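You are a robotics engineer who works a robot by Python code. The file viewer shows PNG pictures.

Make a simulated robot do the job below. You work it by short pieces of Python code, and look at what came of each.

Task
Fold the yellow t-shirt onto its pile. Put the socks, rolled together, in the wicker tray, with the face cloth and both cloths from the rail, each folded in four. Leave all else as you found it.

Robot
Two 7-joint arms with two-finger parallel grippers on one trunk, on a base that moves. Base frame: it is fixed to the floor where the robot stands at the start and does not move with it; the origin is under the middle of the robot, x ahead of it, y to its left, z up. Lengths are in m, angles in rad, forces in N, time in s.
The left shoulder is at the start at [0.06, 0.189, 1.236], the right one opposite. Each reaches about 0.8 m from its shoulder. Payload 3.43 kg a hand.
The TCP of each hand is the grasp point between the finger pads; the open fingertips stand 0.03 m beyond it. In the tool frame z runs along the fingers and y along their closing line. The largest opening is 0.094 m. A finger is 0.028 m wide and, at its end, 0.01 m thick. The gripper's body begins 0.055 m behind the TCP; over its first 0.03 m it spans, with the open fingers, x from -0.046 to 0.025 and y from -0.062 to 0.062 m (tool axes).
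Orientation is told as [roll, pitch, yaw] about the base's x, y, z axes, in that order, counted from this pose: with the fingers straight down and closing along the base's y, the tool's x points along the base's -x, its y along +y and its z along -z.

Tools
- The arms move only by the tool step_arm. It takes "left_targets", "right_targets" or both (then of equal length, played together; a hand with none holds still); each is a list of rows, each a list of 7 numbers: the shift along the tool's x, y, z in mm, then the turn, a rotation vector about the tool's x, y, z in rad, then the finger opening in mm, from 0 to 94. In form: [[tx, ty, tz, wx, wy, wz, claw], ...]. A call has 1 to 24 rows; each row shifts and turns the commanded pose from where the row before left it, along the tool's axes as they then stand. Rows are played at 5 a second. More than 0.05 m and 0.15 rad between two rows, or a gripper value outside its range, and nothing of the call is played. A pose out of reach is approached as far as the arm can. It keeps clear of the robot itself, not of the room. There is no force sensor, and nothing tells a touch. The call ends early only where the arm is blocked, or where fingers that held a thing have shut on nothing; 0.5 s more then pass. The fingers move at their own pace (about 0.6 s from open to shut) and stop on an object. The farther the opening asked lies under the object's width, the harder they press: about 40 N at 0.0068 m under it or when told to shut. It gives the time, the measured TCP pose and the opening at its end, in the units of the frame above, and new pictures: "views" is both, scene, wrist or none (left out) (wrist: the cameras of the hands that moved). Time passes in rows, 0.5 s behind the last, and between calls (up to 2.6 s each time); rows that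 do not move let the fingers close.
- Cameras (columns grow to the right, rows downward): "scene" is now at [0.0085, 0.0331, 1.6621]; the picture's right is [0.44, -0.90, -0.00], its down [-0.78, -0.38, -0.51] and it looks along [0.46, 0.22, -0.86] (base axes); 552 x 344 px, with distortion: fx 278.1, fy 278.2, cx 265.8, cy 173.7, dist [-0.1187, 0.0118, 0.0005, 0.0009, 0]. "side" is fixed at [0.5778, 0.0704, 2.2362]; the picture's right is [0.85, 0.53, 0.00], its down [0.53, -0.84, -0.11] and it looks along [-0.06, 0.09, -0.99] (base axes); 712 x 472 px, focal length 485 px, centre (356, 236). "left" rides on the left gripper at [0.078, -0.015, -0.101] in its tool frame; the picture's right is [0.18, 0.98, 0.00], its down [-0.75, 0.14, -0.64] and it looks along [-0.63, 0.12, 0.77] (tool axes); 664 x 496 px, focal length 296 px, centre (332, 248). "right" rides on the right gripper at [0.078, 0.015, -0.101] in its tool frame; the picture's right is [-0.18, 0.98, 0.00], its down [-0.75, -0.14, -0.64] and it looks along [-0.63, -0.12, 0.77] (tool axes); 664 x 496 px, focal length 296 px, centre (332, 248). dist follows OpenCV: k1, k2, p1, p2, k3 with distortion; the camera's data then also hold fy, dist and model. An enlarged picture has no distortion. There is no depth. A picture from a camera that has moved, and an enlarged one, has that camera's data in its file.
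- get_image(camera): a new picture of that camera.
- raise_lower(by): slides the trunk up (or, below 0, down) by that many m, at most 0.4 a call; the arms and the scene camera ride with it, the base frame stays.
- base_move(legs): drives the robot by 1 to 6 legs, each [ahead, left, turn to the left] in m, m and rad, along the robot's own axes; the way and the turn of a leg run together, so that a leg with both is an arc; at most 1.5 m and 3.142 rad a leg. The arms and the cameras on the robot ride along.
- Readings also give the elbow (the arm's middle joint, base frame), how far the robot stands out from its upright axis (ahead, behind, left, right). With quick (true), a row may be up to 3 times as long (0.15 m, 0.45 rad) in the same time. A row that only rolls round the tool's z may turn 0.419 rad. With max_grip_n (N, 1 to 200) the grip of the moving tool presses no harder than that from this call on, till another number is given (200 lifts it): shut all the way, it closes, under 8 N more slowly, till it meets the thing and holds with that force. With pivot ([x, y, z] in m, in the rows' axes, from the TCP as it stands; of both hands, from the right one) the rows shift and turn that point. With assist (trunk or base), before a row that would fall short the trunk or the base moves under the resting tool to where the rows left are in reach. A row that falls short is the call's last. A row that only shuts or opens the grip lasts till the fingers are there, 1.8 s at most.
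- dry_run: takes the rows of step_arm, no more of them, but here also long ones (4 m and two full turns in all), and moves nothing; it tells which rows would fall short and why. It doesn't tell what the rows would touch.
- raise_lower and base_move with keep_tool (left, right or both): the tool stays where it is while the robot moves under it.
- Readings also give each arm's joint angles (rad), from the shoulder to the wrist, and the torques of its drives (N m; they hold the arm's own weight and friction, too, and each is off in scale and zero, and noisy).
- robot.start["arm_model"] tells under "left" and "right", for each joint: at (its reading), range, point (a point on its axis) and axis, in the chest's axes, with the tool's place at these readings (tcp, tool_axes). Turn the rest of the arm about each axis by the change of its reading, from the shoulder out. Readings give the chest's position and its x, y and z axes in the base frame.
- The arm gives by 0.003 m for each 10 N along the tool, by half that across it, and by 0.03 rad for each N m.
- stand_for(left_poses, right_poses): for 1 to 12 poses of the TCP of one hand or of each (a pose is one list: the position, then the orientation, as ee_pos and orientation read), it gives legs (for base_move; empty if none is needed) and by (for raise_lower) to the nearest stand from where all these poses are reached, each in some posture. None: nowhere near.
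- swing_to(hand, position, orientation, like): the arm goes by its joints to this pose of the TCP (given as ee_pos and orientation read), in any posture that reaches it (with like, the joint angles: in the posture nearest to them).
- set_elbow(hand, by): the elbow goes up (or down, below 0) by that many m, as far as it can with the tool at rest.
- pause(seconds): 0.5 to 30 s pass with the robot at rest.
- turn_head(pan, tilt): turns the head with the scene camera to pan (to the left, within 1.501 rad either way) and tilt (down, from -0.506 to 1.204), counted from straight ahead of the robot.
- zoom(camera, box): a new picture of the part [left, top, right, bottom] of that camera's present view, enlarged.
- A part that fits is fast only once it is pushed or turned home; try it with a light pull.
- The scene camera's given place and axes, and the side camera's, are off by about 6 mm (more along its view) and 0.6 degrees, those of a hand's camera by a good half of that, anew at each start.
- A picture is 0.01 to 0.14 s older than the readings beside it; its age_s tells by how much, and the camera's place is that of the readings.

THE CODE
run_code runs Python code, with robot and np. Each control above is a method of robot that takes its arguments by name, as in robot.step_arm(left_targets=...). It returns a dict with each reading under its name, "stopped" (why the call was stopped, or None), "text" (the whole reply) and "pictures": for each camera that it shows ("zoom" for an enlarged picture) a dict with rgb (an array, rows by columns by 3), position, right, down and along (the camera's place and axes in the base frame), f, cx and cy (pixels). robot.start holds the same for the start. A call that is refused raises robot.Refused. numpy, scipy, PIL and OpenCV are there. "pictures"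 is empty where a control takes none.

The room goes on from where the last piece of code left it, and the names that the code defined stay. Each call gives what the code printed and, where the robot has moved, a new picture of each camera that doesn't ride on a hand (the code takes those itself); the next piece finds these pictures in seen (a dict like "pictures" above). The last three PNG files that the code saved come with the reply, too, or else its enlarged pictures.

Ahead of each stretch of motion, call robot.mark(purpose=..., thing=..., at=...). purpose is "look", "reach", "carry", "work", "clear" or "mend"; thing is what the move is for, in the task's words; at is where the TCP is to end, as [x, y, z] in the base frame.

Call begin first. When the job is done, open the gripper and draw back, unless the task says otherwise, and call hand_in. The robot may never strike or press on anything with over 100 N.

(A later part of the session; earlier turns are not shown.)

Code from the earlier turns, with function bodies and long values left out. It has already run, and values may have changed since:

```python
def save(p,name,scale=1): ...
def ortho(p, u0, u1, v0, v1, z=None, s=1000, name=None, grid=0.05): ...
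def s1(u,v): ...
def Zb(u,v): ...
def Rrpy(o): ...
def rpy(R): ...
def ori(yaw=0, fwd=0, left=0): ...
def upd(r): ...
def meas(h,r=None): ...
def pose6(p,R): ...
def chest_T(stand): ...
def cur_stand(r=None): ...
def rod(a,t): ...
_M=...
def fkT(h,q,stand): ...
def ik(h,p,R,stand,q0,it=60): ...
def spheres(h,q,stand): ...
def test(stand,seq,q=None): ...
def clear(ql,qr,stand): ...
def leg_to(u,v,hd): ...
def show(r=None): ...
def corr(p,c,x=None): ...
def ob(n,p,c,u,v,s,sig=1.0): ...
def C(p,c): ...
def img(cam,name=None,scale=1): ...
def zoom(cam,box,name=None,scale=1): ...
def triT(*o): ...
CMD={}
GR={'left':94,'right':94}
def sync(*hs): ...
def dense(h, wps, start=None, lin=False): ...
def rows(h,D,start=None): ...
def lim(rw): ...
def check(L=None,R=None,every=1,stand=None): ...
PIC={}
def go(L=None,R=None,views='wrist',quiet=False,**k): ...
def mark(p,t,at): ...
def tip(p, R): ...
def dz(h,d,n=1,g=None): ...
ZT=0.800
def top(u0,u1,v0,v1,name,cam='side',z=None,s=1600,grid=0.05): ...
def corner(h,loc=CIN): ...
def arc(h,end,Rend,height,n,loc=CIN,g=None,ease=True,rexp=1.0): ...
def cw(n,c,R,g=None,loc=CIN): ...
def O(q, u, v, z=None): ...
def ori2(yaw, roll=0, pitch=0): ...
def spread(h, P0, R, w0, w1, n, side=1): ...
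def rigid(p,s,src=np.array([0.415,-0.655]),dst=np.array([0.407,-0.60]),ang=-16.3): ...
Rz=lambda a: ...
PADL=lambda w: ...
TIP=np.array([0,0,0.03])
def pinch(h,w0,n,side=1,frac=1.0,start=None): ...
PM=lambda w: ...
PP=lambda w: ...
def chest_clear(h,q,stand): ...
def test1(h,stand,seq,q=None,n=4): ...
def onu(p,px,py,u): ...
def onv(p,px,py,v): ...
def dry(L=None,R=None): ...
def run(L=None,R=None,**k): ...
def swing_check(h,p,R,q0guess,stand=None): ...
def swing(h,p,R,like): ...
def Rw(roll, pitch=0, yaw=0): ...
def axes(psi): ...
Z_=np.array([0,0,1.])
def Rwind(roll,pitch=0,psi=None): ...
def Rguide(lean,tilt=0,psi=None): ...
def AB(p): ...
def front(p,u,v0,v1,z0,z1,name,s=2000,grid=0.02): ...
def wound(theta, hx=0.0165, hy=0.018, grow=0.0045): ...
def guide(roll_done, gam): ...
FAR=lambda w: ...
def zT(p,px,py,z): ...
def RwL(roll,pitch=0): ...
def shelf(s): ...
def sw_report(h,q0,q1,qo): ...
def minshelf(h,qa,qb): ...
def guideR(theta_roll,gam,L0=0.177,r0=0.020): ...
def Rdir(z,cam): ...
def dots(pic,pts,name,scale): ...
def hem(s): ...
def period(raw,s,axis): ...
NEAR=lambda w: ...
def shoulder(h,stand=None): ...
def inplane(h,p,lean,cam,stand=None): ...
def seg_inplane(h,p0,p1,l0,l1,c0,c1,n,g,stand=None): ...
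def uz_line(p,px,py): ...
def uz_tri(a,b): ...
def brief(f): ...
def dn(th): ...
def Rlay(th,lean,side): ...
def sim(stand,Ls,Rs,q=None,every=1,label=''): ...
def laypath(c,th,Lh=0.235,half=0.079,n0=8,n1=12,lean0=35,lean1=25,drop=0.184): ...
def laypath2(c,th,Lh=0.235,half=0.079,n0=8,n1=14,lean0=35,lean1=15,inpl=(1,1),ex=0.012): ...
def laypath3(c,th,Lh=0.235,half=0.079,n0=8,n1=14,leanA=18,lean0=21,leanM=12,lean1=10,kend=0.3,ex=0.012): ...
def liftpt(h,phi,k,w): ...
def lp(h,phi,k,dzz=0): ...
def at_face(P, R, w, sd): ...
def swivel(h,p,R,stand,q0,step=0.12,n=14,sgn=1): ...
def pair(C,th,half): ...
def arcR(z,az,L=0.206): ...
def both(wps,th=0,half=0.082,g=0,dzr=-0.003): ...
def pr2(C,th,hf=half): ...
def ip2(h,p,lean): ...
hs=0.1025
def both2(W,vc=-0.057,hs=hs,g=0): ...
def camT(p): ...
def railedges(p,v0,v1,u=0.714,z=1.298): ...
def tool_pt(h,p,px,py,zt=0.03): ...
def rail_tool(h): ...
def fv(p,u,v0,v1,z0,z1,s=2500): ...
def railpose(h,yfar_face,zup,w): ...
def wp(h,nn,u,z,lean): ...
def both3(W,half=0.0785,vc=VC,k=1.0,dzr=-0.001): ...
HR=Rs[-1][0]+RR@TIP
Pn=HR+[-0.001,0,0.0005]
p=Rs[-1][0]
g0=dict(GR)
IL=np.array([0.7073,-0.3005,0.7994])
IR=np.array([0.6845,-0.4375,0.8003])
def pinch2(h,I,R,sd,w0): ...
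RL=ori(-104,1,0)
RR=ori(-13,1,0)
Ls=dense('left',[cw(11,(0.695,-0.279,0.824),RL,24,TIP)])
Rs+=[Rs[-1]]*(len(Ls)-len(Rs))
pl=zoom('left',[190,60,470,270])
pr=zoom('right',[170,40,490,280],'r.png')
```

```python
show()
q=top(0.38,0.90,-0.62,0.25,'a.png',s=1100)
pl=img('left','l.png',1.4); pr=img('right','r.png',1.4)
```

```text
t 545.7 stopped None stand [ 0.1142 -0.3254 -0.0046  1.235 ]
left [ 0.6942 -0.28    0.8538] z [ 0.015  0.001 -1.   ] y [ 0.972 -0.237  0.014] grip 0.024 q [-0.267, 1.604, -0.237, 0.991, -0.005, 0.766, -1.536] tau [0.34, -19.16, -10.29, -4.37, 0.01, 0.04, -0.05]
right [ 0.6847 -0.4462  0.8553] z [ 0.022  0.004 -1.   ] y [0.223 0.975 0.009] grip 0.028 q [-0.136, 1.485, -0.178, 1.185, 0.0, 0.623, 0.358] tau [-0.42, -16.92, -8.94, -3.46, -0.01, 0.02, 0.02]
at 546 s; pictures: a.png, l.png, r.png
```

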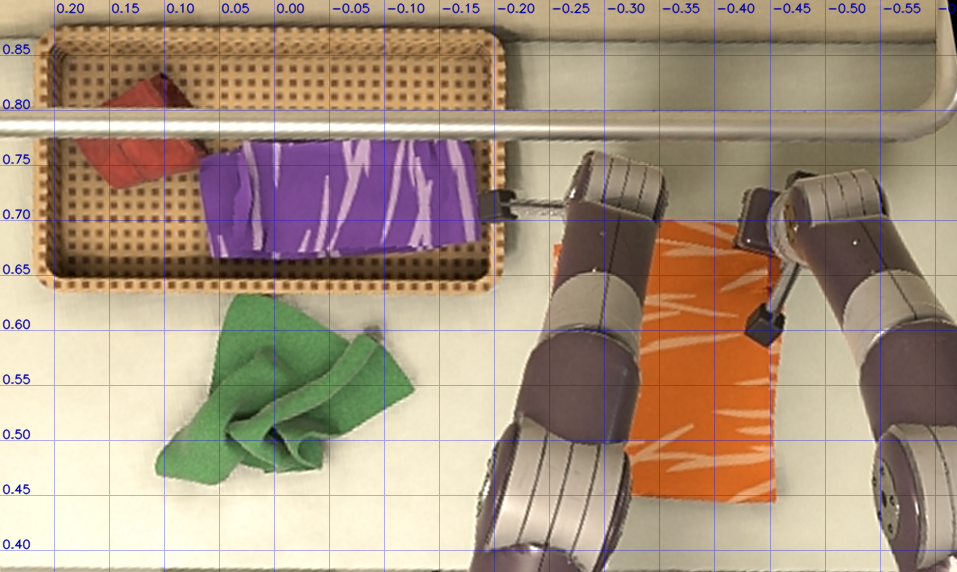

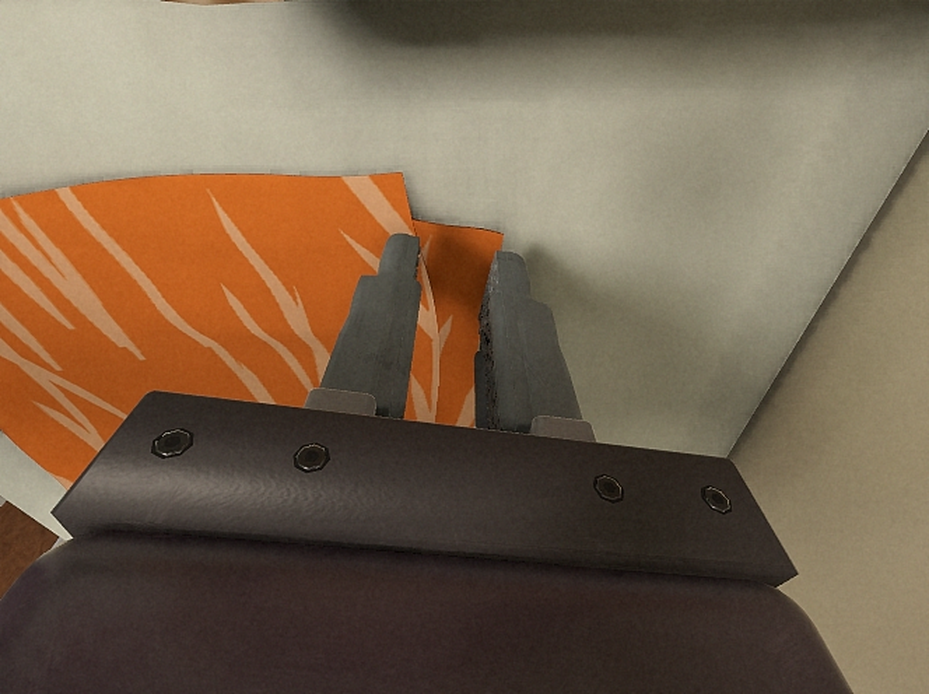

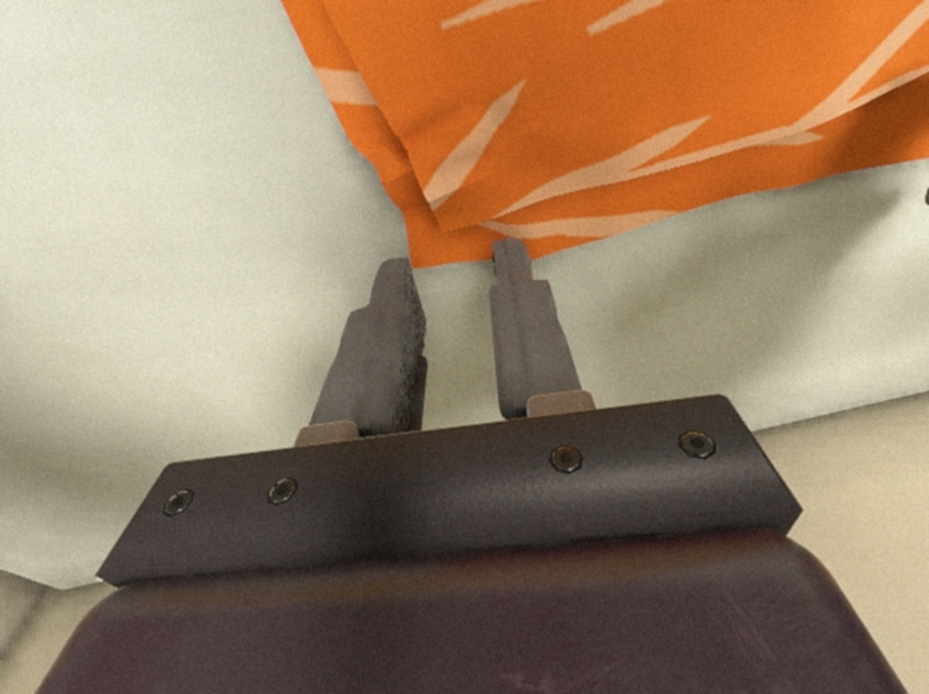

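```python
print(TIP,hs,ZT,CMD,GR)
ps=img('scene','s.png',1.8)
ortho(pl,0.42,0.76,-0.50,-0.2,z=0.803,s=2200,name='l.png',grid=0.02)
ortho(pr,0.42,0.76,-0.50,-0.2,z=0.803,s=2200,name='r.png',grid=0.02)
```

```text
[0.   0.   0.03] 0.1025 0.8 {'left': (array([ 0.6945, -0.279 ,  0.854 ]), array([[ 0.2419,  0.9701,  0.0175],
       [ 0.9703, -0.2419,  0.    ],
       [ 0.0042,  0.0169, -0.9998]])), 'right': (array([ 0.6855, -0.446 ,  0.856 ]), array([[-0.9742,  0.2249,  0.0175],
       [ 0.225 ,  0.9744,  0.    ],
       [-0.017 ,  0.0039, -0.9998]]))} {'left': 24.0, 'right': 28.0}
at 546 s; pictures: s.png, l.png, r.png
```

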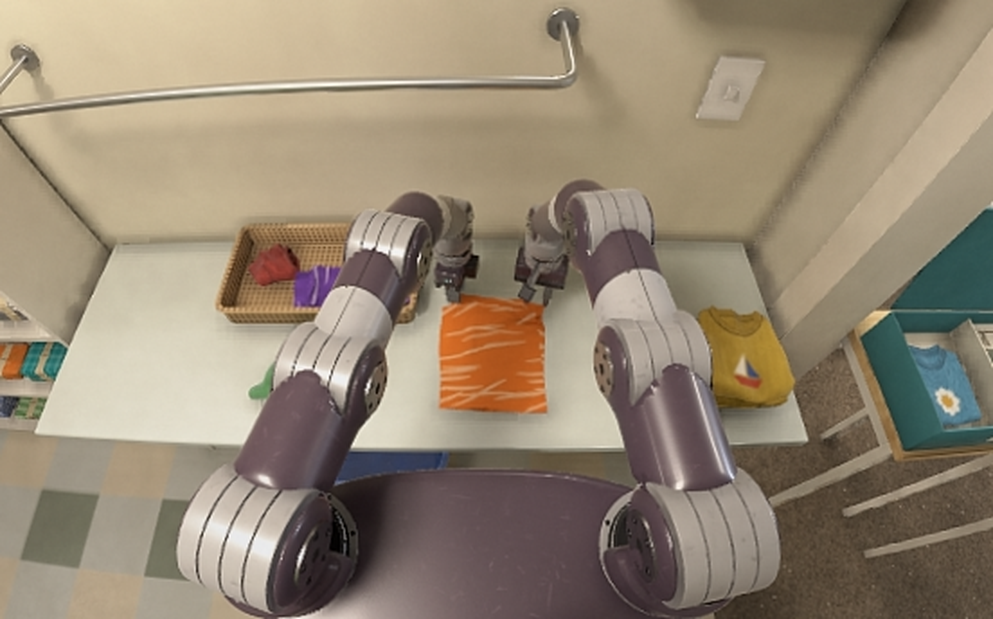

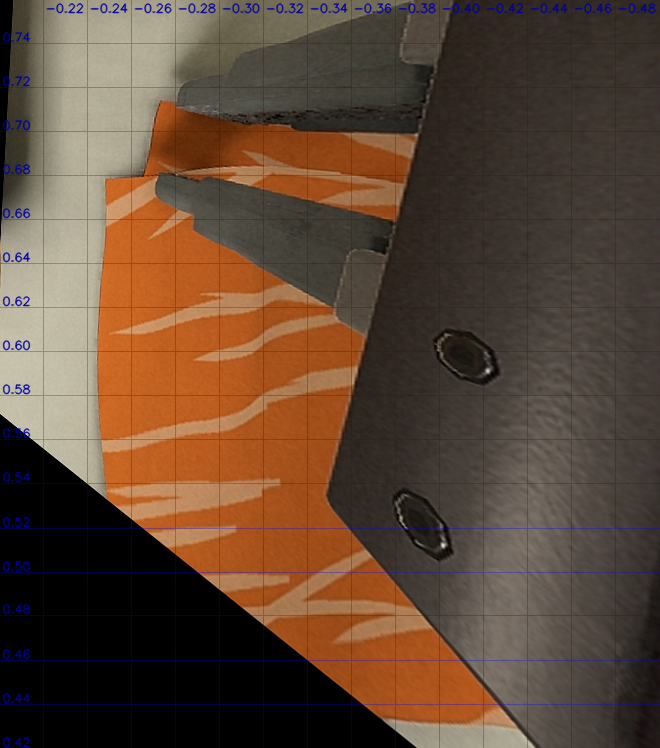

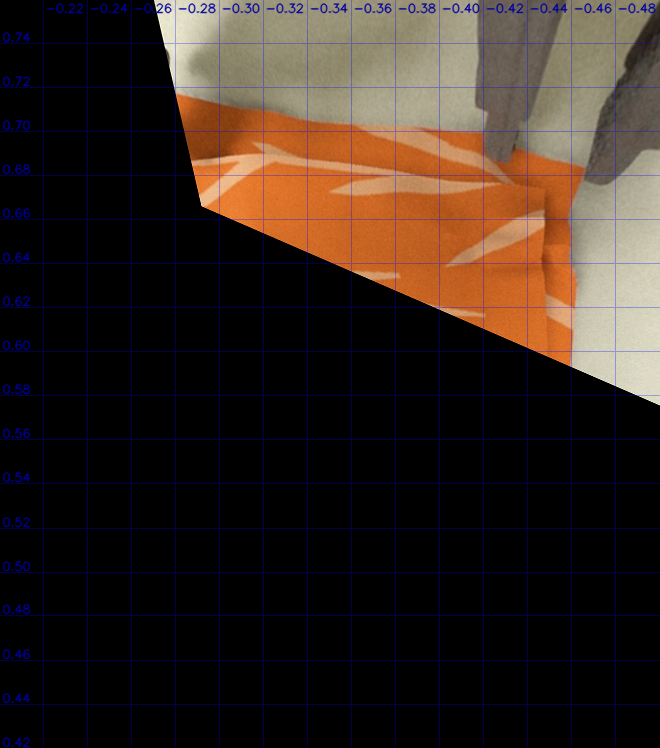

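```python
q=top(0.40,0.76,-0.52,-0.2,'a.png',cam='scene',s=2200,grid=0.02)
q2=top(0.40,0.76,-0.52,-0.2,'b.png',cam='side',s=2200,grid=0.02)
st=cur_stand()
Rr=ori(0,0,0); Rl=ori(-177,0,0)
Ds=dense('right',[cw(4,(0.60,-0.41,0.86),ori(-7,0,0),30,TIP),cw(5,(0.458,-0.352,0.828),Rr,30,TIP)])
Dl=dense('left',[cw(9,(0.69,-0.275,0.84),Rl,30,TIP)])
qq=sim(st,Dl,Ds,every=3)
qq=sim(st,[cw(1,(0.686,-0.358,0.80),Rl,30,TIP)[1:]],[cw(1,(0.458,-0.352,0.80),ori(0,0,12),0,TIP)[1:]],q=qq)
```

```text
0 L [-0.26  1.6  -0.24  0.99 -0.    0.77 -1.69] R [-0.16  1.41 -0.16  1.3  -0.    0.58  0.36] [0.0001, 0.0] {'arms': 0.042, 'rail': 0.104, 'wall': 0.107, 'frame': 0.421} ch 0.114 0.151 shelf 0.721 hem -0.038
 3 L [-0.26  1.58 -0.23  1.02  0.    0.77 -2.12] R [-0.25  1.2  -0.08  1.63 -0.    0.39  0.36] [0.0001, 0.0] {'arms': 0.047, 'rail': 0.114, 'wall': 0.095, 'frame': 0.448} ch 0.117 0.169 shelf 0.72 hem -0.037
 6 L [-0.26  1.57 -0.23  1.04  0.    0.77 -2.55] R [-0.38  1.1   0.02  1.88  0.    0.15  0.43] [0.0001, 0.0] {'arms': 0.039, 'rail': 0.111, 'wall': 0.072, 'frame': 0.489} ch 0.12 0.105 shelf 0.719 hem -0.037
 8 L [-0.26  1.55 -0.23  1.05  0.    0.77 -2.83] R [-0.52  1.1   0.09  1.98  0.01 -0.02  0.51] [0.0001, 0.0001] {'arms': -0.001, 'rail': 0.109, 'wall': 0.064, 'frame': 0.532} ch 0.122 0.042 shelf 0.719 hem -0.037
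 0 L [-0.4   1.79 -0.21  0.63  0.    0.93 -2.68] R [-0.38  1.27 -0.03  2.05 -0.73 -0.29  1.1 ] [0.0044, 0.0001] {'arms': 0.011, 'rail': 0.164, 'wall': 0.072, 'frame': 0.491} ch 0.067 0.052 shelf 0.755 hem -0.018
at 546 s; pictures: a.png, b.png
```

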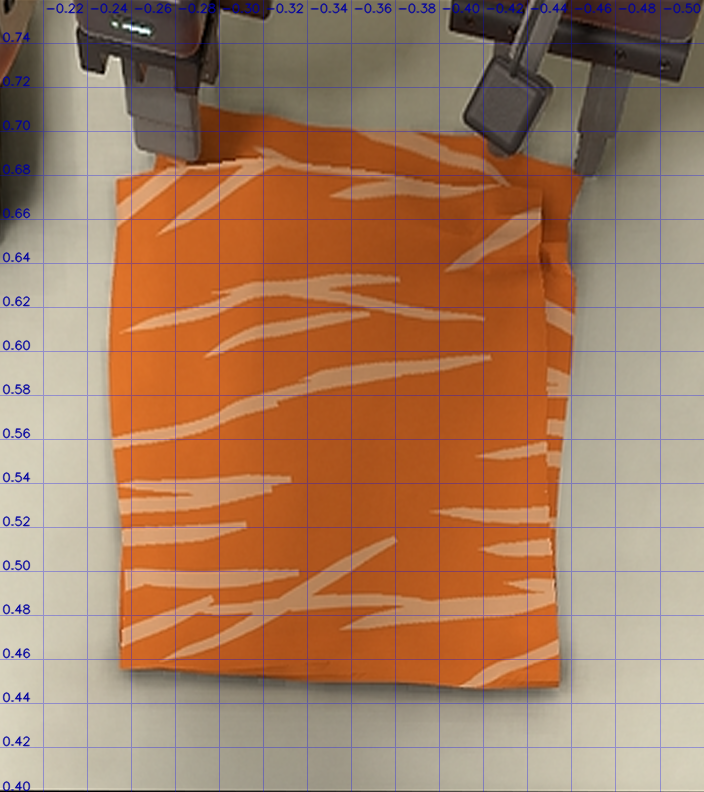

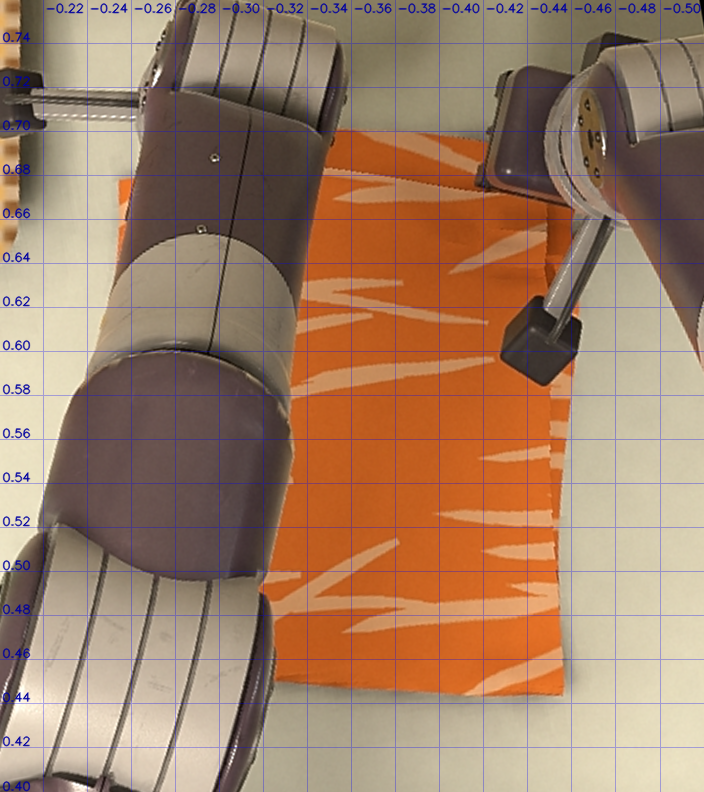

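```python
Rl=ori(-177,0,0)
D=[cw(1,(0.685,-0.359,0.798),Rl,30,TIP)[1:]]
print(robot.dry_run(left_targets=rows('left',D))['text'])
for st2 in [(0.1142,-0.3254,-0.0046,1.235),(0.124,-0.340,-0.0046,1.235),(0.1142,-0.3254,-0.0046,1.20),(0.118,-0.35,-0.0046,1.235)]:
    print(st2)
    qq=sim(st2,[cw(1,(0.685,-0.25,0.84),Rl,30,TIP)[1:]],[cw(1,(0.464,-0.3545,0.80),ori(0,0,0),30,TIP)[1:]])
    qq=sim(st2,[cw(1,(0.685,-0.359,0.798),Rl,30,TIP)[1:]],[cw(1,(0.464,-0.3545,0.805),ori(0,0,12),0,TIP)[1:]],q=qq)
print(cur_stand(), _M['left'][4])
```

```text
left hand would fall short: row 1 (row 1: joint 6 at its end (1 is at the shoulder); short by 0.007 m and 0.087 rad; the last pose is in reach with the trunk moved by -0.05 m; with assist the robot looks for a place from which the rows are in reach)
(0.1142, -0.3254, -0.0046, 1.235)
 0 L [-0.21  1.51 -0.22  1.14  0.    0.71 -2.87] R [-0.51  1.19  0.09  1.9  -0.   -0.04  0.51] [0.0001, 0.0] {'arms': 0.017, 'rail': 0.105, 'wall': 0.069, 'frame': 0.529} ch 0.133 0.056 shelf 0.705 hem -0.032
 0 L [-0.4   1.79 -0.21  0.62  0.    0.93 -2.68] R [-0.37  1.26 -0.06  2.06 -0.79 -0.28  1.14] [0.0044, 0.0001] {'arms': 0.017, 'rail': 0.166, 'wall': 0.073, 'frame': 0.486} ch 0.065 0.056 shelf 0.756 hem -0.016
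(0.124, -0.34, -0.0046, 1.235)
 0 L [-0.19  1.46 -0.2   1.23  0.    0.65 -2.9 ] R [-0.56  1.19  0.09  1.9  -0.01 -0.04  0.56] [0.0001, 0.0] {'arms': 0.012, 'rail': 0.094, 'wall': 0.069, 'frame': 0.528} ch 0.142 0.047 shelf 0.711 hem -0.032
 0 L [-0.39  1.75 -0.26  0.81  0.    0.84 -2.7 ] R [-0.43  1.25 -0.02  2.05 -0.72 -0.29  1.13] [0.0, 0.0001] {'arms': -0.004, 'rail': 0.147, 'wall': 0.069, 'frame': 0.487} ch 0.077 0.045 shelf 0.764 hem -0.018
(0.1142, -0.3254, -0.0046, 1.2)
 0 L [-0.21  1.41 -0.22  1.22  0.    0.73 -2.87] R [-0.51  1.09  0.08  1.98  0.02 -0.    0.49] [0.0001, 0.0001] {'arms': 0.022, 'rail': 0.108, 'wall': 0.069, 'frame': 0.527} ch 0.148 0.047 shelf 0.705 hem -0.032
 0 L [-0.4   1.68 -0.21  0.75  0.    0.93 -2.68] R [-0.37  1.12  0.01  2.1  -0.9  -0.25  1.26] [0.0003, 0.0] {'arms': 0.014, 'rail': 0.161, 'wall': 0.069, 'frame': 0.485} ch 0.082 0.049 shelf 0.756 hem -0.018
(0.118, -0.35, -0.0046, 1.235)
 0 L [-0.17  1.47 -0.2   1.2   0.    0.67 -2.92] R [-0.58  1.2   0.08  1.87 -0.   -0.01  0.57] [0.0001, 0.0001] {'arms': 0.016, 'rail': 0.098, 'wall': 0.069, 'frame': 0.525} ch 0.143 0.052 shelf 0.715 hem -0.032
 0 L [-0.37  1.76 -0.26  0.78  0.    0.86 -2.72] R [-0.45  1.25 -0.03  2.02 -0.79 -0.27  1.23] [0.0, 0.0001] {'arms': -0.005, 'rail': 0.151, 'wall': 0.069, 'frame': 0.485} ch 0.078 0.05 shelf 0.773 hem -0.018
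(np.float64(0.114198229966008), np.float64(-0.3253523693975975), np.float64(-0.004575368149019821), np.float64(1.235)) [[-2.2515  2.2515]
 [-0.3142  2.7053]
 [-0.4538  1.6581]
 [ 0.0349  2.5656]
 [-2.8623  2.8623]
 [-2.0071  0.9599]
 [-3.002   3.002 ]]
at 546 s; pictures: scene, side
```

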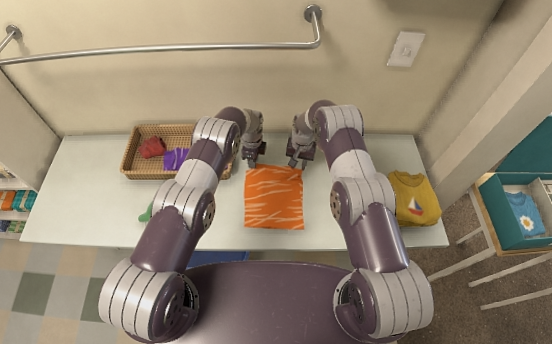

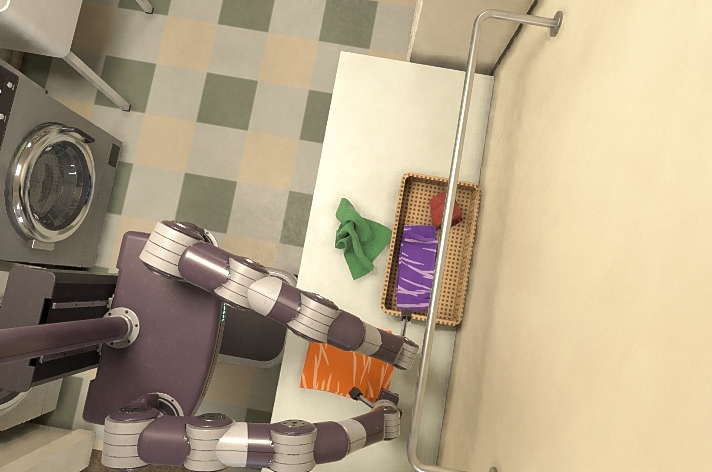

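```python
mark('reach','orange cloth from the rail',(0.464,-0.3545,0.855))
Rr=ori(0,0,0); Rl=ori(-177,0,0)
Ds=dense('right',[cw(4,(0.59,-0.405,0.845),ori(-7,0,0),30,TIP),cw(5,(0.464,-0.3545,0.824),Rr,30,TIP)])
Dl=dense('left',[cw(9,(0.675,-0.258,0.84),Rl,30,TIP)])
r=run(Dl,Ds)
save(PIC['right'],'r0.png',1.3)
ortho(PIC['right'],0.40,0.56,-0.48,-0.23,z=0.803,s=3000,name='r.png',grid=0.02)
ortho(PIC['left'],0.60,0.76,-0.48,-0.22,z=0.803,s=3000,name='l.png',grid=0.02)
```

```text
left 9 (3.6, 0.142); right 9 (28.8, 0.027); every row is in reach
model: err 0.0001 {'arms': (0.012, 8), 'rail': (0.106, 0), 'wall': (0.079, 8), 'frame': (0.422, 0)} [-0.23  1.48 -0.2   1.2   0.    0.67 -2.85] [-0.51  1.12  0.08  1.96  0.01 -0.02  0.49]
left at [ 0.6743 -0.2582  0.8696] err mm [-0.7 -0.2 -0.4] rot [-0.004 -0.002 -0.   ] grip 0.03 q [-0.236, 1.44, -0.152, 1.187, 0.002, 0.663, -2.854] tau [0.27, -19.01, -9.21, -3.49, 0.01, -0.1, 0.06]
right at [ 0.4637 -0.3547  0.8531] err mm [-0.3 -0.2 -0.9] rot [-0.    -0.002 -0.001] grip 0.031 q [-0.504, 1.124, 0.066, 1.977, 0.065, -0.03, 0.436] tau [-0.44, -13.24, -5.33, -0.61, -0.09, 0.01, 0.05]
t 548.2 chest z 1.235
at 548 s; pictures: scene, side, r0.png, r.png, l.png
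```

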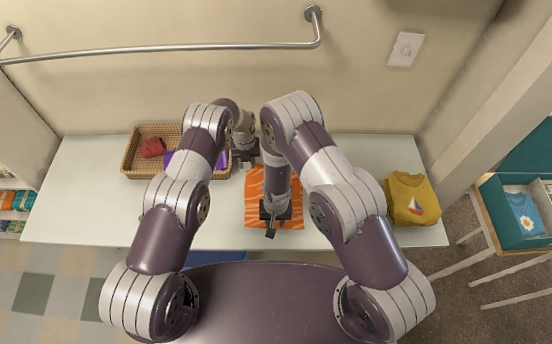

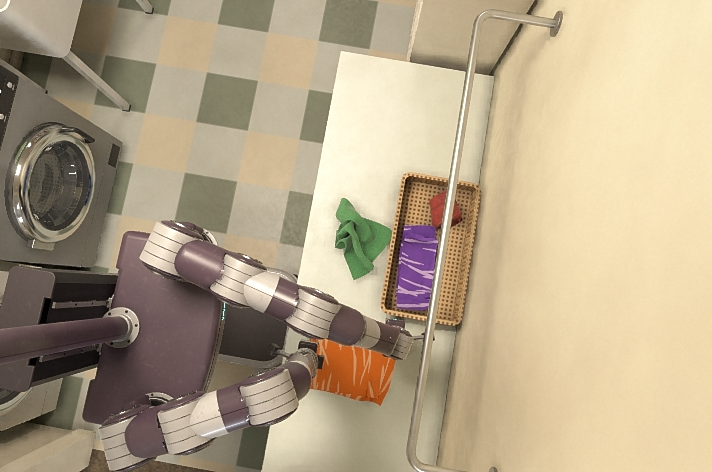

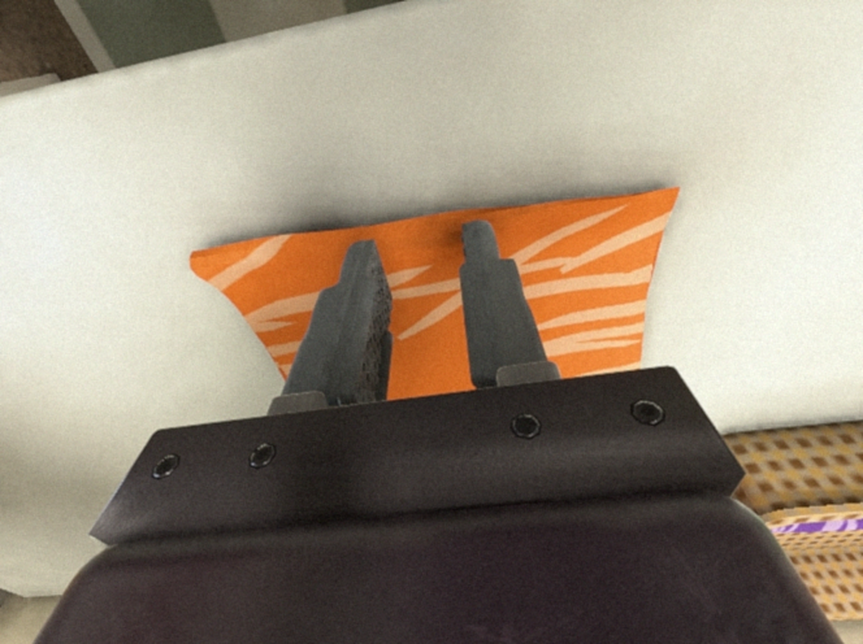

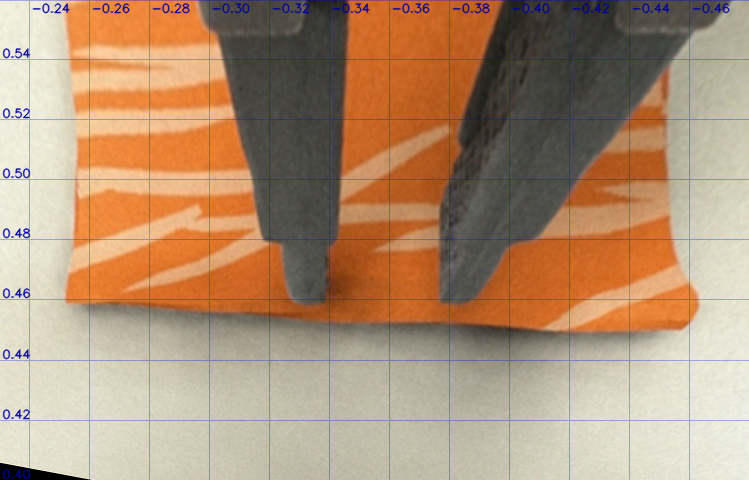

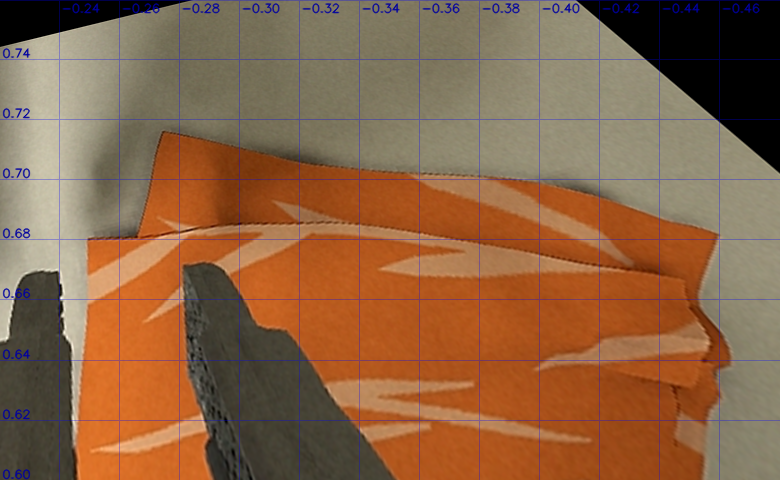

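```python
mark('reach','orange cloth from the rail',(0.464,-0.355,0.8295))
P0=np.array([0.464,-0.355,0.7995])
D=[cw(1,P0+Z_*dz,Rr,30,TIP)[1:] for dz in (0.013,0.005,0.001,0)]
D+=[cw(1,P0,Rr,w,TIP)[1:] for w in (30,24,18,12,6,0,0)]
D+=[cw(1,P0+[du,0,dz],Rr,0,TIP)[1:] for du,dz in ((-0.001,0.003),(-0.005,0.009),(-0.010,0.015),(-0.013,0.018))]
r=run(None,D,max_grip_n=25)
save(PIC['right'],'r0.png',1.3)
pl=img('left'); ortho(pl,0.58,0.76,-0.48,-0.22,z=0.803,s=3000,name='l.png',grid=0.02)
```

```text
right 15 (11.5, 0.0); every row is in reach
model: err 0.0002 {'arms': (0.006, 3), 'rail': (0.106, 0), 'wall': (0.081, 0), 'frame': (0.528, 0)} [-0.24  1.44 -0.15  1.19  0.    0.66 -2.85] [-0.52  1.13  0.09  1.98 -0.   -0.06  0.52]
right at [ 0.451  -0.3543  0.8468] err mm [-0.   0.7 -0.7] rot [ 0.003 -0.    -0.003] grip 0.0034 q [-0.522, 1.126, 0.099, 1.984, -0.021, -0.073, 0.541] tau [-0.01, -12.26, -5.73, -0.25, -0.08, 0.13, 0.04]
t 552.3 chest z 1.2348
at 552 s; pictures: scene, side, r0.png, l.png
```

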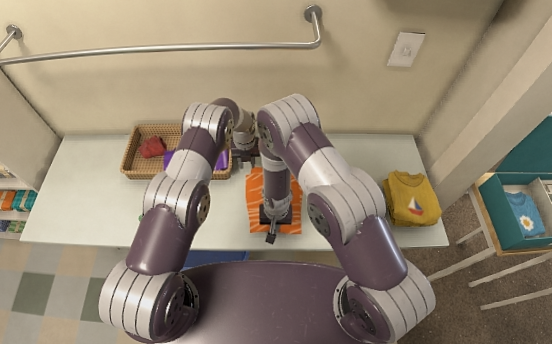

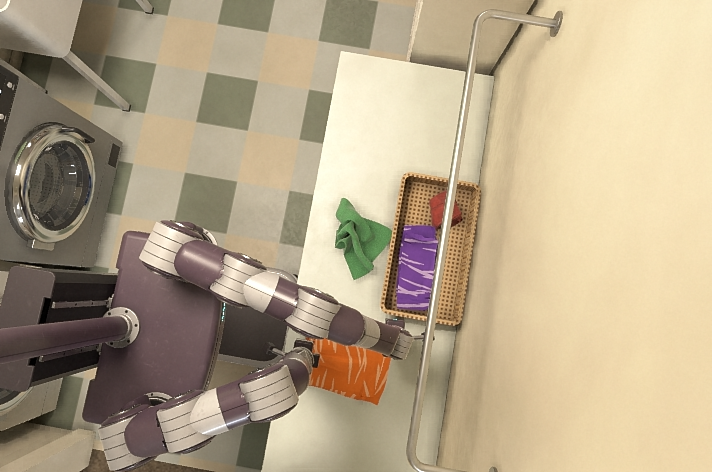

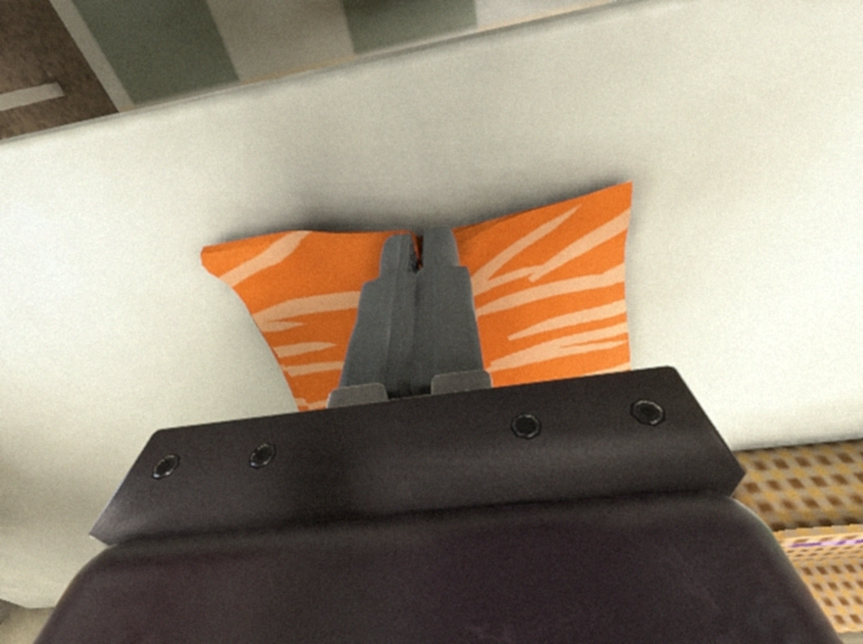

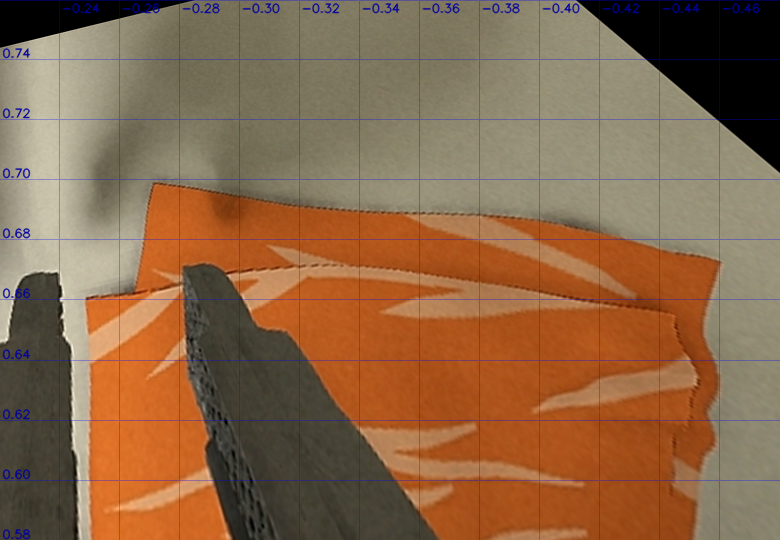

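```python
mark('reach','orange cloth from the rail',(0.670,-0.357,0.852))
Pn=np.array([0.451,-0.355,0.815])
Ds=dense('right',[cw(1,Pn+Z_*0.002,ori(0,1.5,2.5),0,TIP),cw(1,Pn+Z_*0.001,ori(0,1.5,5.5),0,TIP),cw(3,Pn,ori(0,0,12),0,TIP),cw(2,Pn,ori(0,0,12),0,TIP)])
Dl=dense('left',[cw(2,(0.674,-0.272,0.838),Rl,30,TIP),cw(5,(0.670,-0.357,0.822),Rl,30,TIP)])
sim(cur_stand(),Dl,Ds); dry(Dl,Ds)
```

```text
0 L [-0.24  1.46 -0.16  1.16  0.    0.68 -2.84] R [-0.5   1.12  0.12  2.01 -0.19 -0.14  0.68] [0.0001, 0.0001] {'arms': 0.014, 'rail': 0.108, 'wall': 0.079, 'frame': 0.527} ch 0.133 0.035 shelf 0.714 hem -0.021
 1 L [-0.26  1.47 -0.16  1.14  0.    0.69 -2.83] R [-0.47  1.13  0.1   2.03 -0.38 -0.2   0.84] [0.0001, 0.0] {'arms': 0.019, 'rail': 0.11, 'wall': 0.08, 'frame': 0.517} ch 0.13 0.036 shelf 0.72 hem -0.021
 2 L [-0.28  1.48 -0.17  1.12  0.    0.7  -2.81] R [-0.44  1.15  0.08  2.05 -0.51 -0.23  0.94] [0.0002, 0.0] {'arms': 0.019, 'rail': 0.113, 'wall': 0.081, 'frame': 0.508} ch 0.126 0.038 shelf 0.726 hem -0.02
 3 L [-0.31  1.51 -0.17  1.09  0.    0.72 -2.78] R [-0.41  1.16  0.06  2.06 -0.62 -0.27  1.01] [0.0, 0.0] {'arms': 0.019, 'rail': 0.117, 'wall': 0.081, 'frame': 0.499} ch 0.119 0.039 shelf 0.735 hem -0.02
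 4 L [-0.34  1.54 -0.18  1.04  0.    0.74 -2.75] R [-0.38  1.18  0.05  2.07 -0.72 -0.3   1.08] [0.0, 0.0] {'arms': 0.019, 'rail': 0.122, 'wall': 0.082, 'frame': 0.49} ch 0.111 0.041 shelf 0.745 hem -0.019
 5 L [-0.37  1.58 -0.19  0.98  0.    0.78 -2.71] R [-0.38  1.18  0.05  2.07 -0.72 -0.3   1.08] [0.0, 0.0] {'arms': 0.009, 'rail': 0.13, 'wall': 0.083, 'frame': 0.49} ch 0.1 0.041 shelf 0.752 hem -0.018
 6 L [-0.41  1.64 -0.21  0.88  0.    0.83 -2.67] R [-0.38  1.18  0.05  2.07 -0.72 -0.3   1.08] [0.0, 0.0] {'arms': -0.001, 'rail': 0.141, 'wall': 0.084, 'frame': 0.49} ch 0.087 0.041 shelf 0.756 hem -0.017
left 7 (23.3, 0.0); right 7 (1.9, 0.052); every row is in reach
model: err 0.0002 {'arms': (-0.001, 6), 'rail': (0.108, 0), 'wall': (0.079, 0), 'frame': (0.49, 4)} [-0.41  1.64 -0.21  0.88  0.    0.83 -2.67] [-0.38  1.18  0.05  2.07 -0.72 -0.3   1.08]
at 552 s; pictures: scene, side
```

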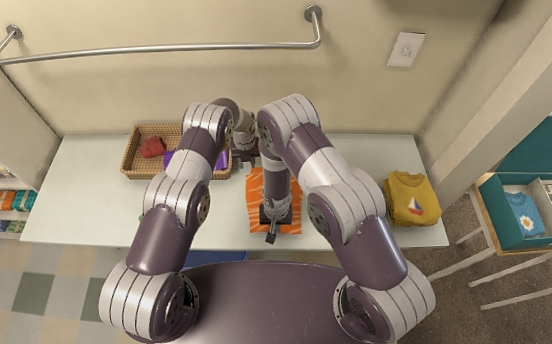

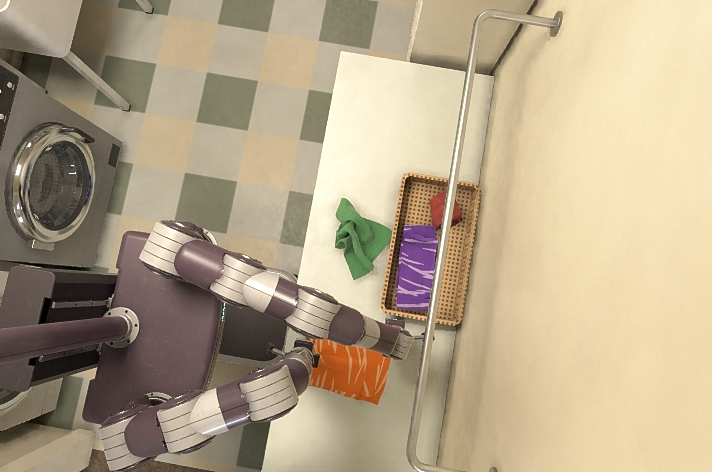

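```python
Ds=dense('right',[cw(1,Pn+Z_*0.002,ori(0,1.5,2.5),0,TIP),cw(1,Pn+Z_*0.001,ori(0,1.5,5.5),0,TIP),cw(4,Pn,ori(0,0,14.5),0,TIP),cw(1,Pn,ori(0,0,14.5),0,TIP)])
r=run(Dl,Ds)
save(PIC['left'],'l0.png',1.3)
ortho(PIC['left'],0.60,0.72,-0.48,-0.23,z=0.803,s=3200,name='l.png',grid=0.01)
```

```text
left 7 (23.3, 0.0); right 7 (1.9, 0.052); every row is in reach
model: err 0.0002 {'arms': (0.009, 6), 'rail': (0.108, 0), 'wall': (0.079, 0), 'frame': (0.481, 5)} [-0.41  1.64 -0.21  0.88  0.    0.83 -2.67] [-0.35  1.19  0.05  2.07 -0.77 -0.35  1.09]
left at [ 0.6685 -0.358   0.852 ] err mm [-1.5 -1.   0. ] rot [ 0.    -0.002  0.002] grip 0.03 q [-0.417, 1.611, -0.188, 0.902, -0.003, 0.813, -2.665] tau [0.22, -19.31, -9.81, -4.44, 0.07, -0.11, 0.03]
right at [ 0.4507 -0.363   0.8434] err mm [-0.3 -0.5 -0.6] rot [ 0.005  0.004 -0.001] grip 0.0034 q [-0.344, 1.189, 0.038, 2.086, -0.766, -0.354, 1.087] tau [-0.57, -12.38, -4.99, 0.14, 0.0, -0.22, -0.02]
t 554.2 chest z 1.235
at 554 s; pictures: scene, side, l0.png, l.png
```

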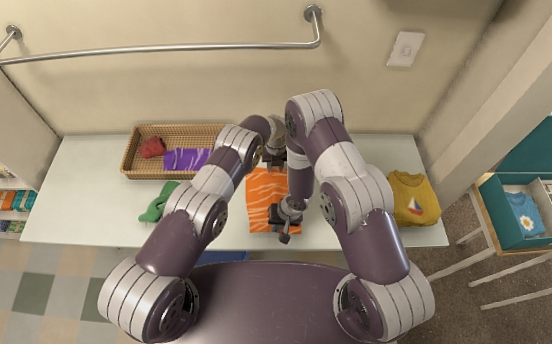

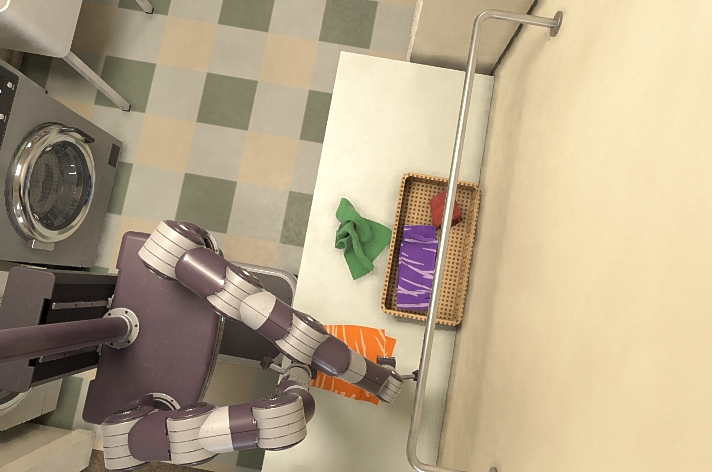

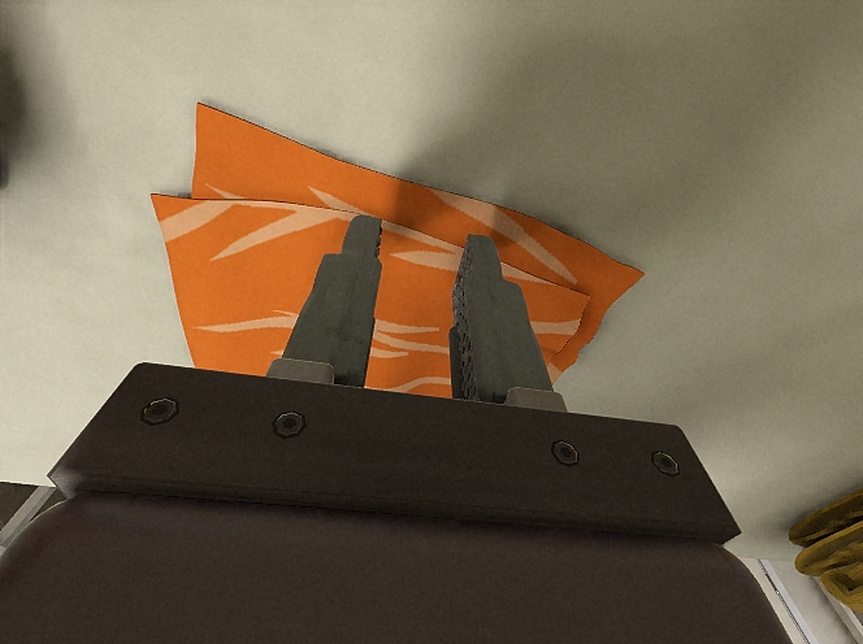

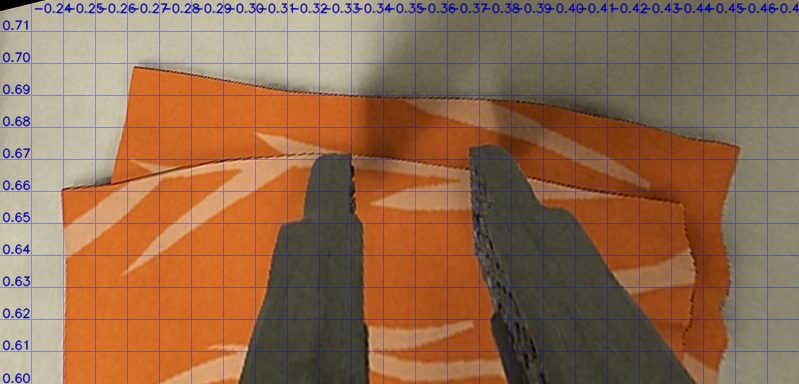

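```python
mark('reach','orange cloth from the rail',(0.670,-0.3565,0.828))
P0=np.array([0.6705,-0.356,0.798])
D=[cw(1,P0+Z_*dz,Rl,30,TIP)[1:] for dz in (0.013,0.005,0.001,0)]
D+=[cw(1,P0,Rl,w,TIP)[1:] for w in (30,24,18,12,6,0,0)]
D+=[cw(1,P0+[du,0,dz],Rl,0,TIP)[1:] for du,dz in ((0,0.003),(0,0.009),(0,0.017),(0,0.024))]
r=run(D,None,max_grip_n=25)
save(PIC['left'],'l0.png',1.4)
```

```text
left 15 (11.1, 0.0); every row is in reach
model: err 0.0001 {'arms': (0.012, 14), 'rail': (0.14, 14), 'wall': (0.083, 0), 'frame': (0.478, 0)} [-0.41  1.63 -0.19  0.88  0.    0.83 -2.68] [-0.34  1.19  0.04  2.09 -0.77 -0.35  1.09]
left at [ 0.6703 -0.357   0.8519] err mm [-0.2 -1.  -0.1] rot [-0.     0.002 -0.   ] grip 0.0062 q [-0.414, 1.618, -0.182, 0.874, 0.002, 0.831, -2.672] tau [-0.27, -18.95, -10.16, -4.57, -0.08, 0.04, 0.03]
t 567.9 chest z 1.235
at 568 s; pictures: scene, side, l0.png
```

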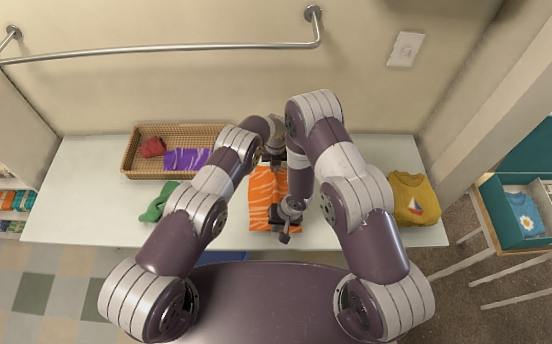

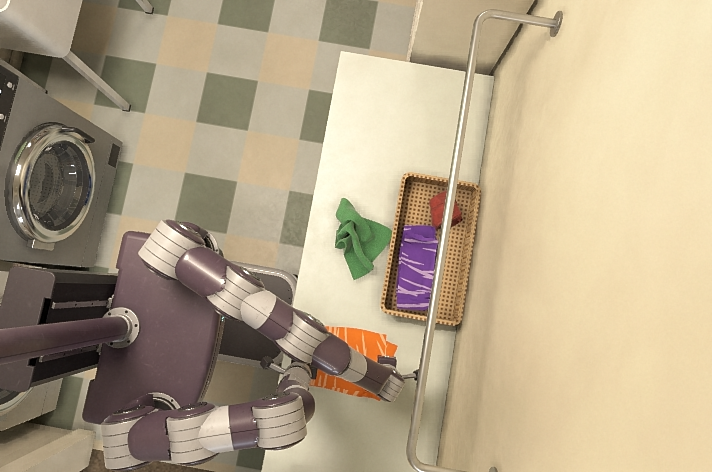

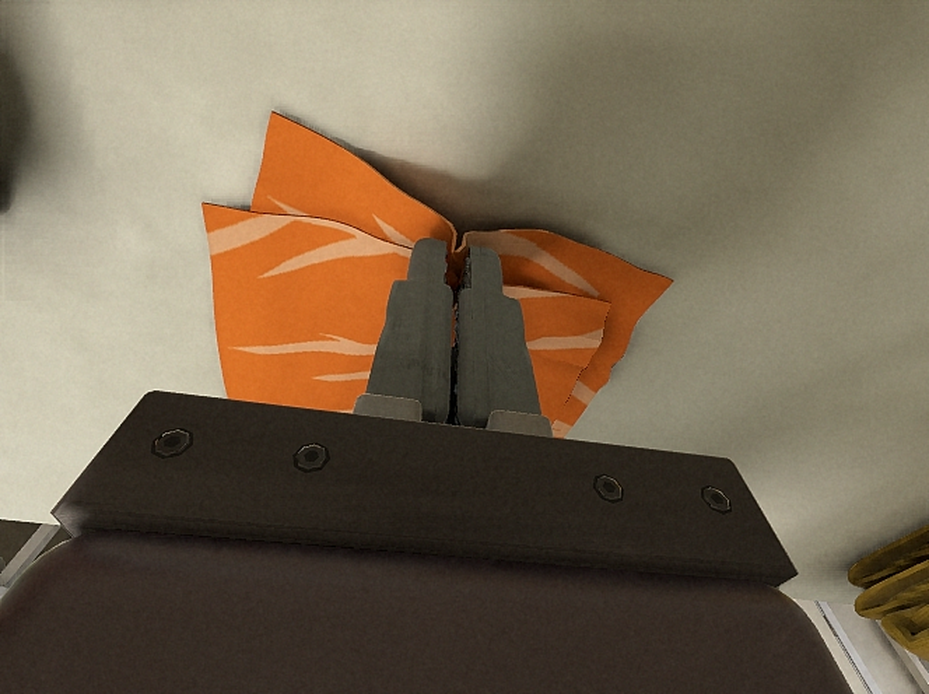

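```python
def liftturn(W):
    L=[];R=[]
    for n,th,C,half,tilt,lean in W:
        pr,pl=pair(C,th,half); pr=pr-Z_*0.002
        def Rh(h,p,yaw,tl):
            a=p-shoulder(h); a[2]=0; a/=np.linalg.norm(a)
            return ori(yaw,lean*a[0],tl+lean*a[1])
        L.append(cw(n,pl,Rh('left',pl,-177+th*87/90,0),0,TIP)); R.append(cw(n,pr,Rh('right',pr,th,tilt),0,TIP))
    return dense('left',L),dense('right',R)
W=[(3,4,(0.561,-0.355,0.862),0.110,13,0),(3,18,(0.560,-0.352,0.908),0.111,6,1),(3,40,(0.558,-0.345,0.935),0.112,0,3),(3,63,(0.556,-0.337,0.945),0.113,0,8),(4,90,(0.555,-0.33,0.947),0.114,0,14)]
Dl,Ds=liftturn(W)
sim(cur_stand(),Dl,Ds); dry(Dl,Ds)
```

```text
0 L [-0.41  1.58 -0.18  0.92  0.    0.82 -2.66] R [-0.35  1.15  0.03  2.12 -0.79 -0.33  1.1 ] [0.0002, 0.0] {'arms': 0.009, 'rail': 0.132, 'wall': 0.084, 'frame': 0.481} ch 0.095 0.039 shelf 0.756 hem -0.018
 1 L [-0.4   1.53 -0.17  0.97  0.    0.82 -2.64] R [-0.35  1.1   0.02  2.16 -0.82 -0.31  1.1 ] [0.0, 0.0] {'arms': 0.013, 'rail': 0.125, 'wall': 0.084, 'frame': 0.48} ch 0.104 0.038 shelf 0.756 hem -0.018
 2 L [-0.39  1.48 -0.17  1.02  0.    0.81 -2.62] R [-0.35  1.06  0.    2.2  -0.86 -0.28  1.12] [0.0, 0.0] {'arms': 0.017, 'rail': 0.114, 'wall': 0.085, 'frame': 0.478} ch 0.113 0.039 shelf 0.755 hem -0.018
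 3 L [-0.38  1.42 -0.16  1.1   0.    0.79 -2.56] R [-0.35  1.   -0.01  2.23 -0.89 -0.23  1.08] [0.0, 0.0] {'arms': 0.02, 'rail': 0.103, 'wall': 0.088, 'frame': 0.481} ch 0.125 0.04 shelf 0.754 hem -0.016
 4 L [-0.37  1.35 -0.15  1.18  0.    0.76 -2.5 ] R [-0.36  0.95 -0.02  2.26 -0.93 -0.17  1.04] [0.0, 0.0] {'arms': 0.028, 'rail': 0.094, 'wall': 0.094, 'frame': 0.481} ch 0.139 0.043 shelf 0.752 hem -0.013
 5 L [-0.35  1.28 -0.15  1.25  0.    0.73 -2.44] R [-0.36  0.9  -0.03  2.29 -0.97 -0.12  1.  ] [0.0, 0.0] {'arms': 0.037, 'rail': 0.085, 'wall': 0.1, 'frame': 0.481} ch 0.151 0.046 shelf 0.746 hem -0.02
 6 L [-0.32  1.21 -0.13  1.34  0.    0.69 -2.34] R [-0.35  0.88 -0.07  2.32 -1.08 -0.08  0.98] [0.0, 0.0001] {'arms': 0.049, 'rail': 0.081, 'wall': 0.113, 'frame': 0.479} ch 0.163 0.056 shelf 0.738 hem -0.028
 7 L [-0.3   1.14 -0.11  1.44  0.    0.63 -2.24] R [-0.33  0.92 -0.21  2.39 -1.38 -0.03  1.14] [0.0, 0.0002] {'arms': 0.063, 'rail': 0.081, 'wall': 0.129, 'frame': 0.475} ch 0.176 0.069 shelf 0.729 hem -0.028
 8 L [-0.28  1.08 -0.09  1.53  0.    0.57 -2.14] R [-0.32  0.9  -0.21  2.4  -1.43  0.    1.05] [0.0, 0.0024] {'arms': 0.073, 'rail': 0.085, 'wall': 0.148, 'frame': 0.472} ch 0.186 0.084 shelf 0.722 hem -0.023
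 9 L [-0.25  1.01 -0.07  1.63  0.01  0.48 -2.04] R [-0.29  0.91 -0.26  2.42 -1.54  0.01  0.99] [0.0, 0.0002] {'arms': 0.084, 'rail': 0.094, 'wall': 0.171, 'frame': 0.465} ch 0.197 0.105 shelf 0.714 hem 0.0
 10 L [-0.23  0.95 -0.04  1.74  0.01  0.38 -1.93] R [-0.26  0.98 -0.42  2.48 -1.96  0.01  1.25] [0.0, 0.001] {'arms': 0.095, 'rail': 0.106, 'wall': 0.196, 'frame': 0.458} ch 0.206 0.128 shelf 0.708 hem 0.025
 11 L [-0.22  0.9  -0.01  1.83  0.    0.29 -1.81] R [-0.24  0.98 -0.42  2.47 -2.83  0.02  1.96] [0.0, 0.0018] {'arms': 0.103, 'rail': 0.12, 'wall': 0.208, 'frame': 0.449} ch 0.213 0.135 shelf 0.696 hem 0.037
 12 L [-0.21  0.85  0.02  1.9   0.03  0.21 -1.73] R [-0.22  0.99 -0.42  2.45 -2.83  0.03  1.83] [0.0, 0.0013] {'arms': 0.108, 'rail': 0.135, 'wall': 0.221, 'frame': 0.435} ch 0.217 0.143 shelf 0.686 hem 0.05
 13 L [-0.2   0.81  0.04  1.98  0.07  0.12 -1.66] R [-0.21  0.99 -0.42  2.43 -2.83  0.04  1.71] [0.0, 0.0016] {'arms': 0.112, 'rail': 0.149, 'wall': 0.234, 'frame': 0.423} ch 0.202 0.152 shelf 0.678 hem 0.063
 14 L [-0.19  0.76  0.09  2.04  0.18  0.04 -1.66] R [-0.2   1.   -0.42  2.4  -2.83  0.05  1.58] [0.0002, 0.0027] {'arms': 0.115, 'rail': 0.164, 'wall': 0.248, 'frame': 0.412} ch 0.187 0.163 shelf 0.674 hem 0.077
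 15 L [-0.2   0.54  0.45  1.9   0.11  0.   -1.48] R [-0.2   1.01 -0.42  2.37 -2.83  0.05  1.45] [0.0002, 0.0044] {'arms': 0.12, 'rail': 0.177, 'wall': 0.262, 'frame': 0.404} ch 0.171 0.174 shelf 0.675 hem 0.091
left 16 (20.3, 0.132); right 16 (18.0, 0.137); every row is in reach
model: err 0.0044 {'arms': (0.009, 0), 'rail': (0.081, 6), 'wall': (0.084, 0), 'frame': (0.404, 15)} [-0.2   0.54  0.45  1.9   0.11  0.   -1.48] [-0.2   1.01 -0.42  2.37 -2.83  0.05  1.45]
at 568 s; pictures: scene, side
```

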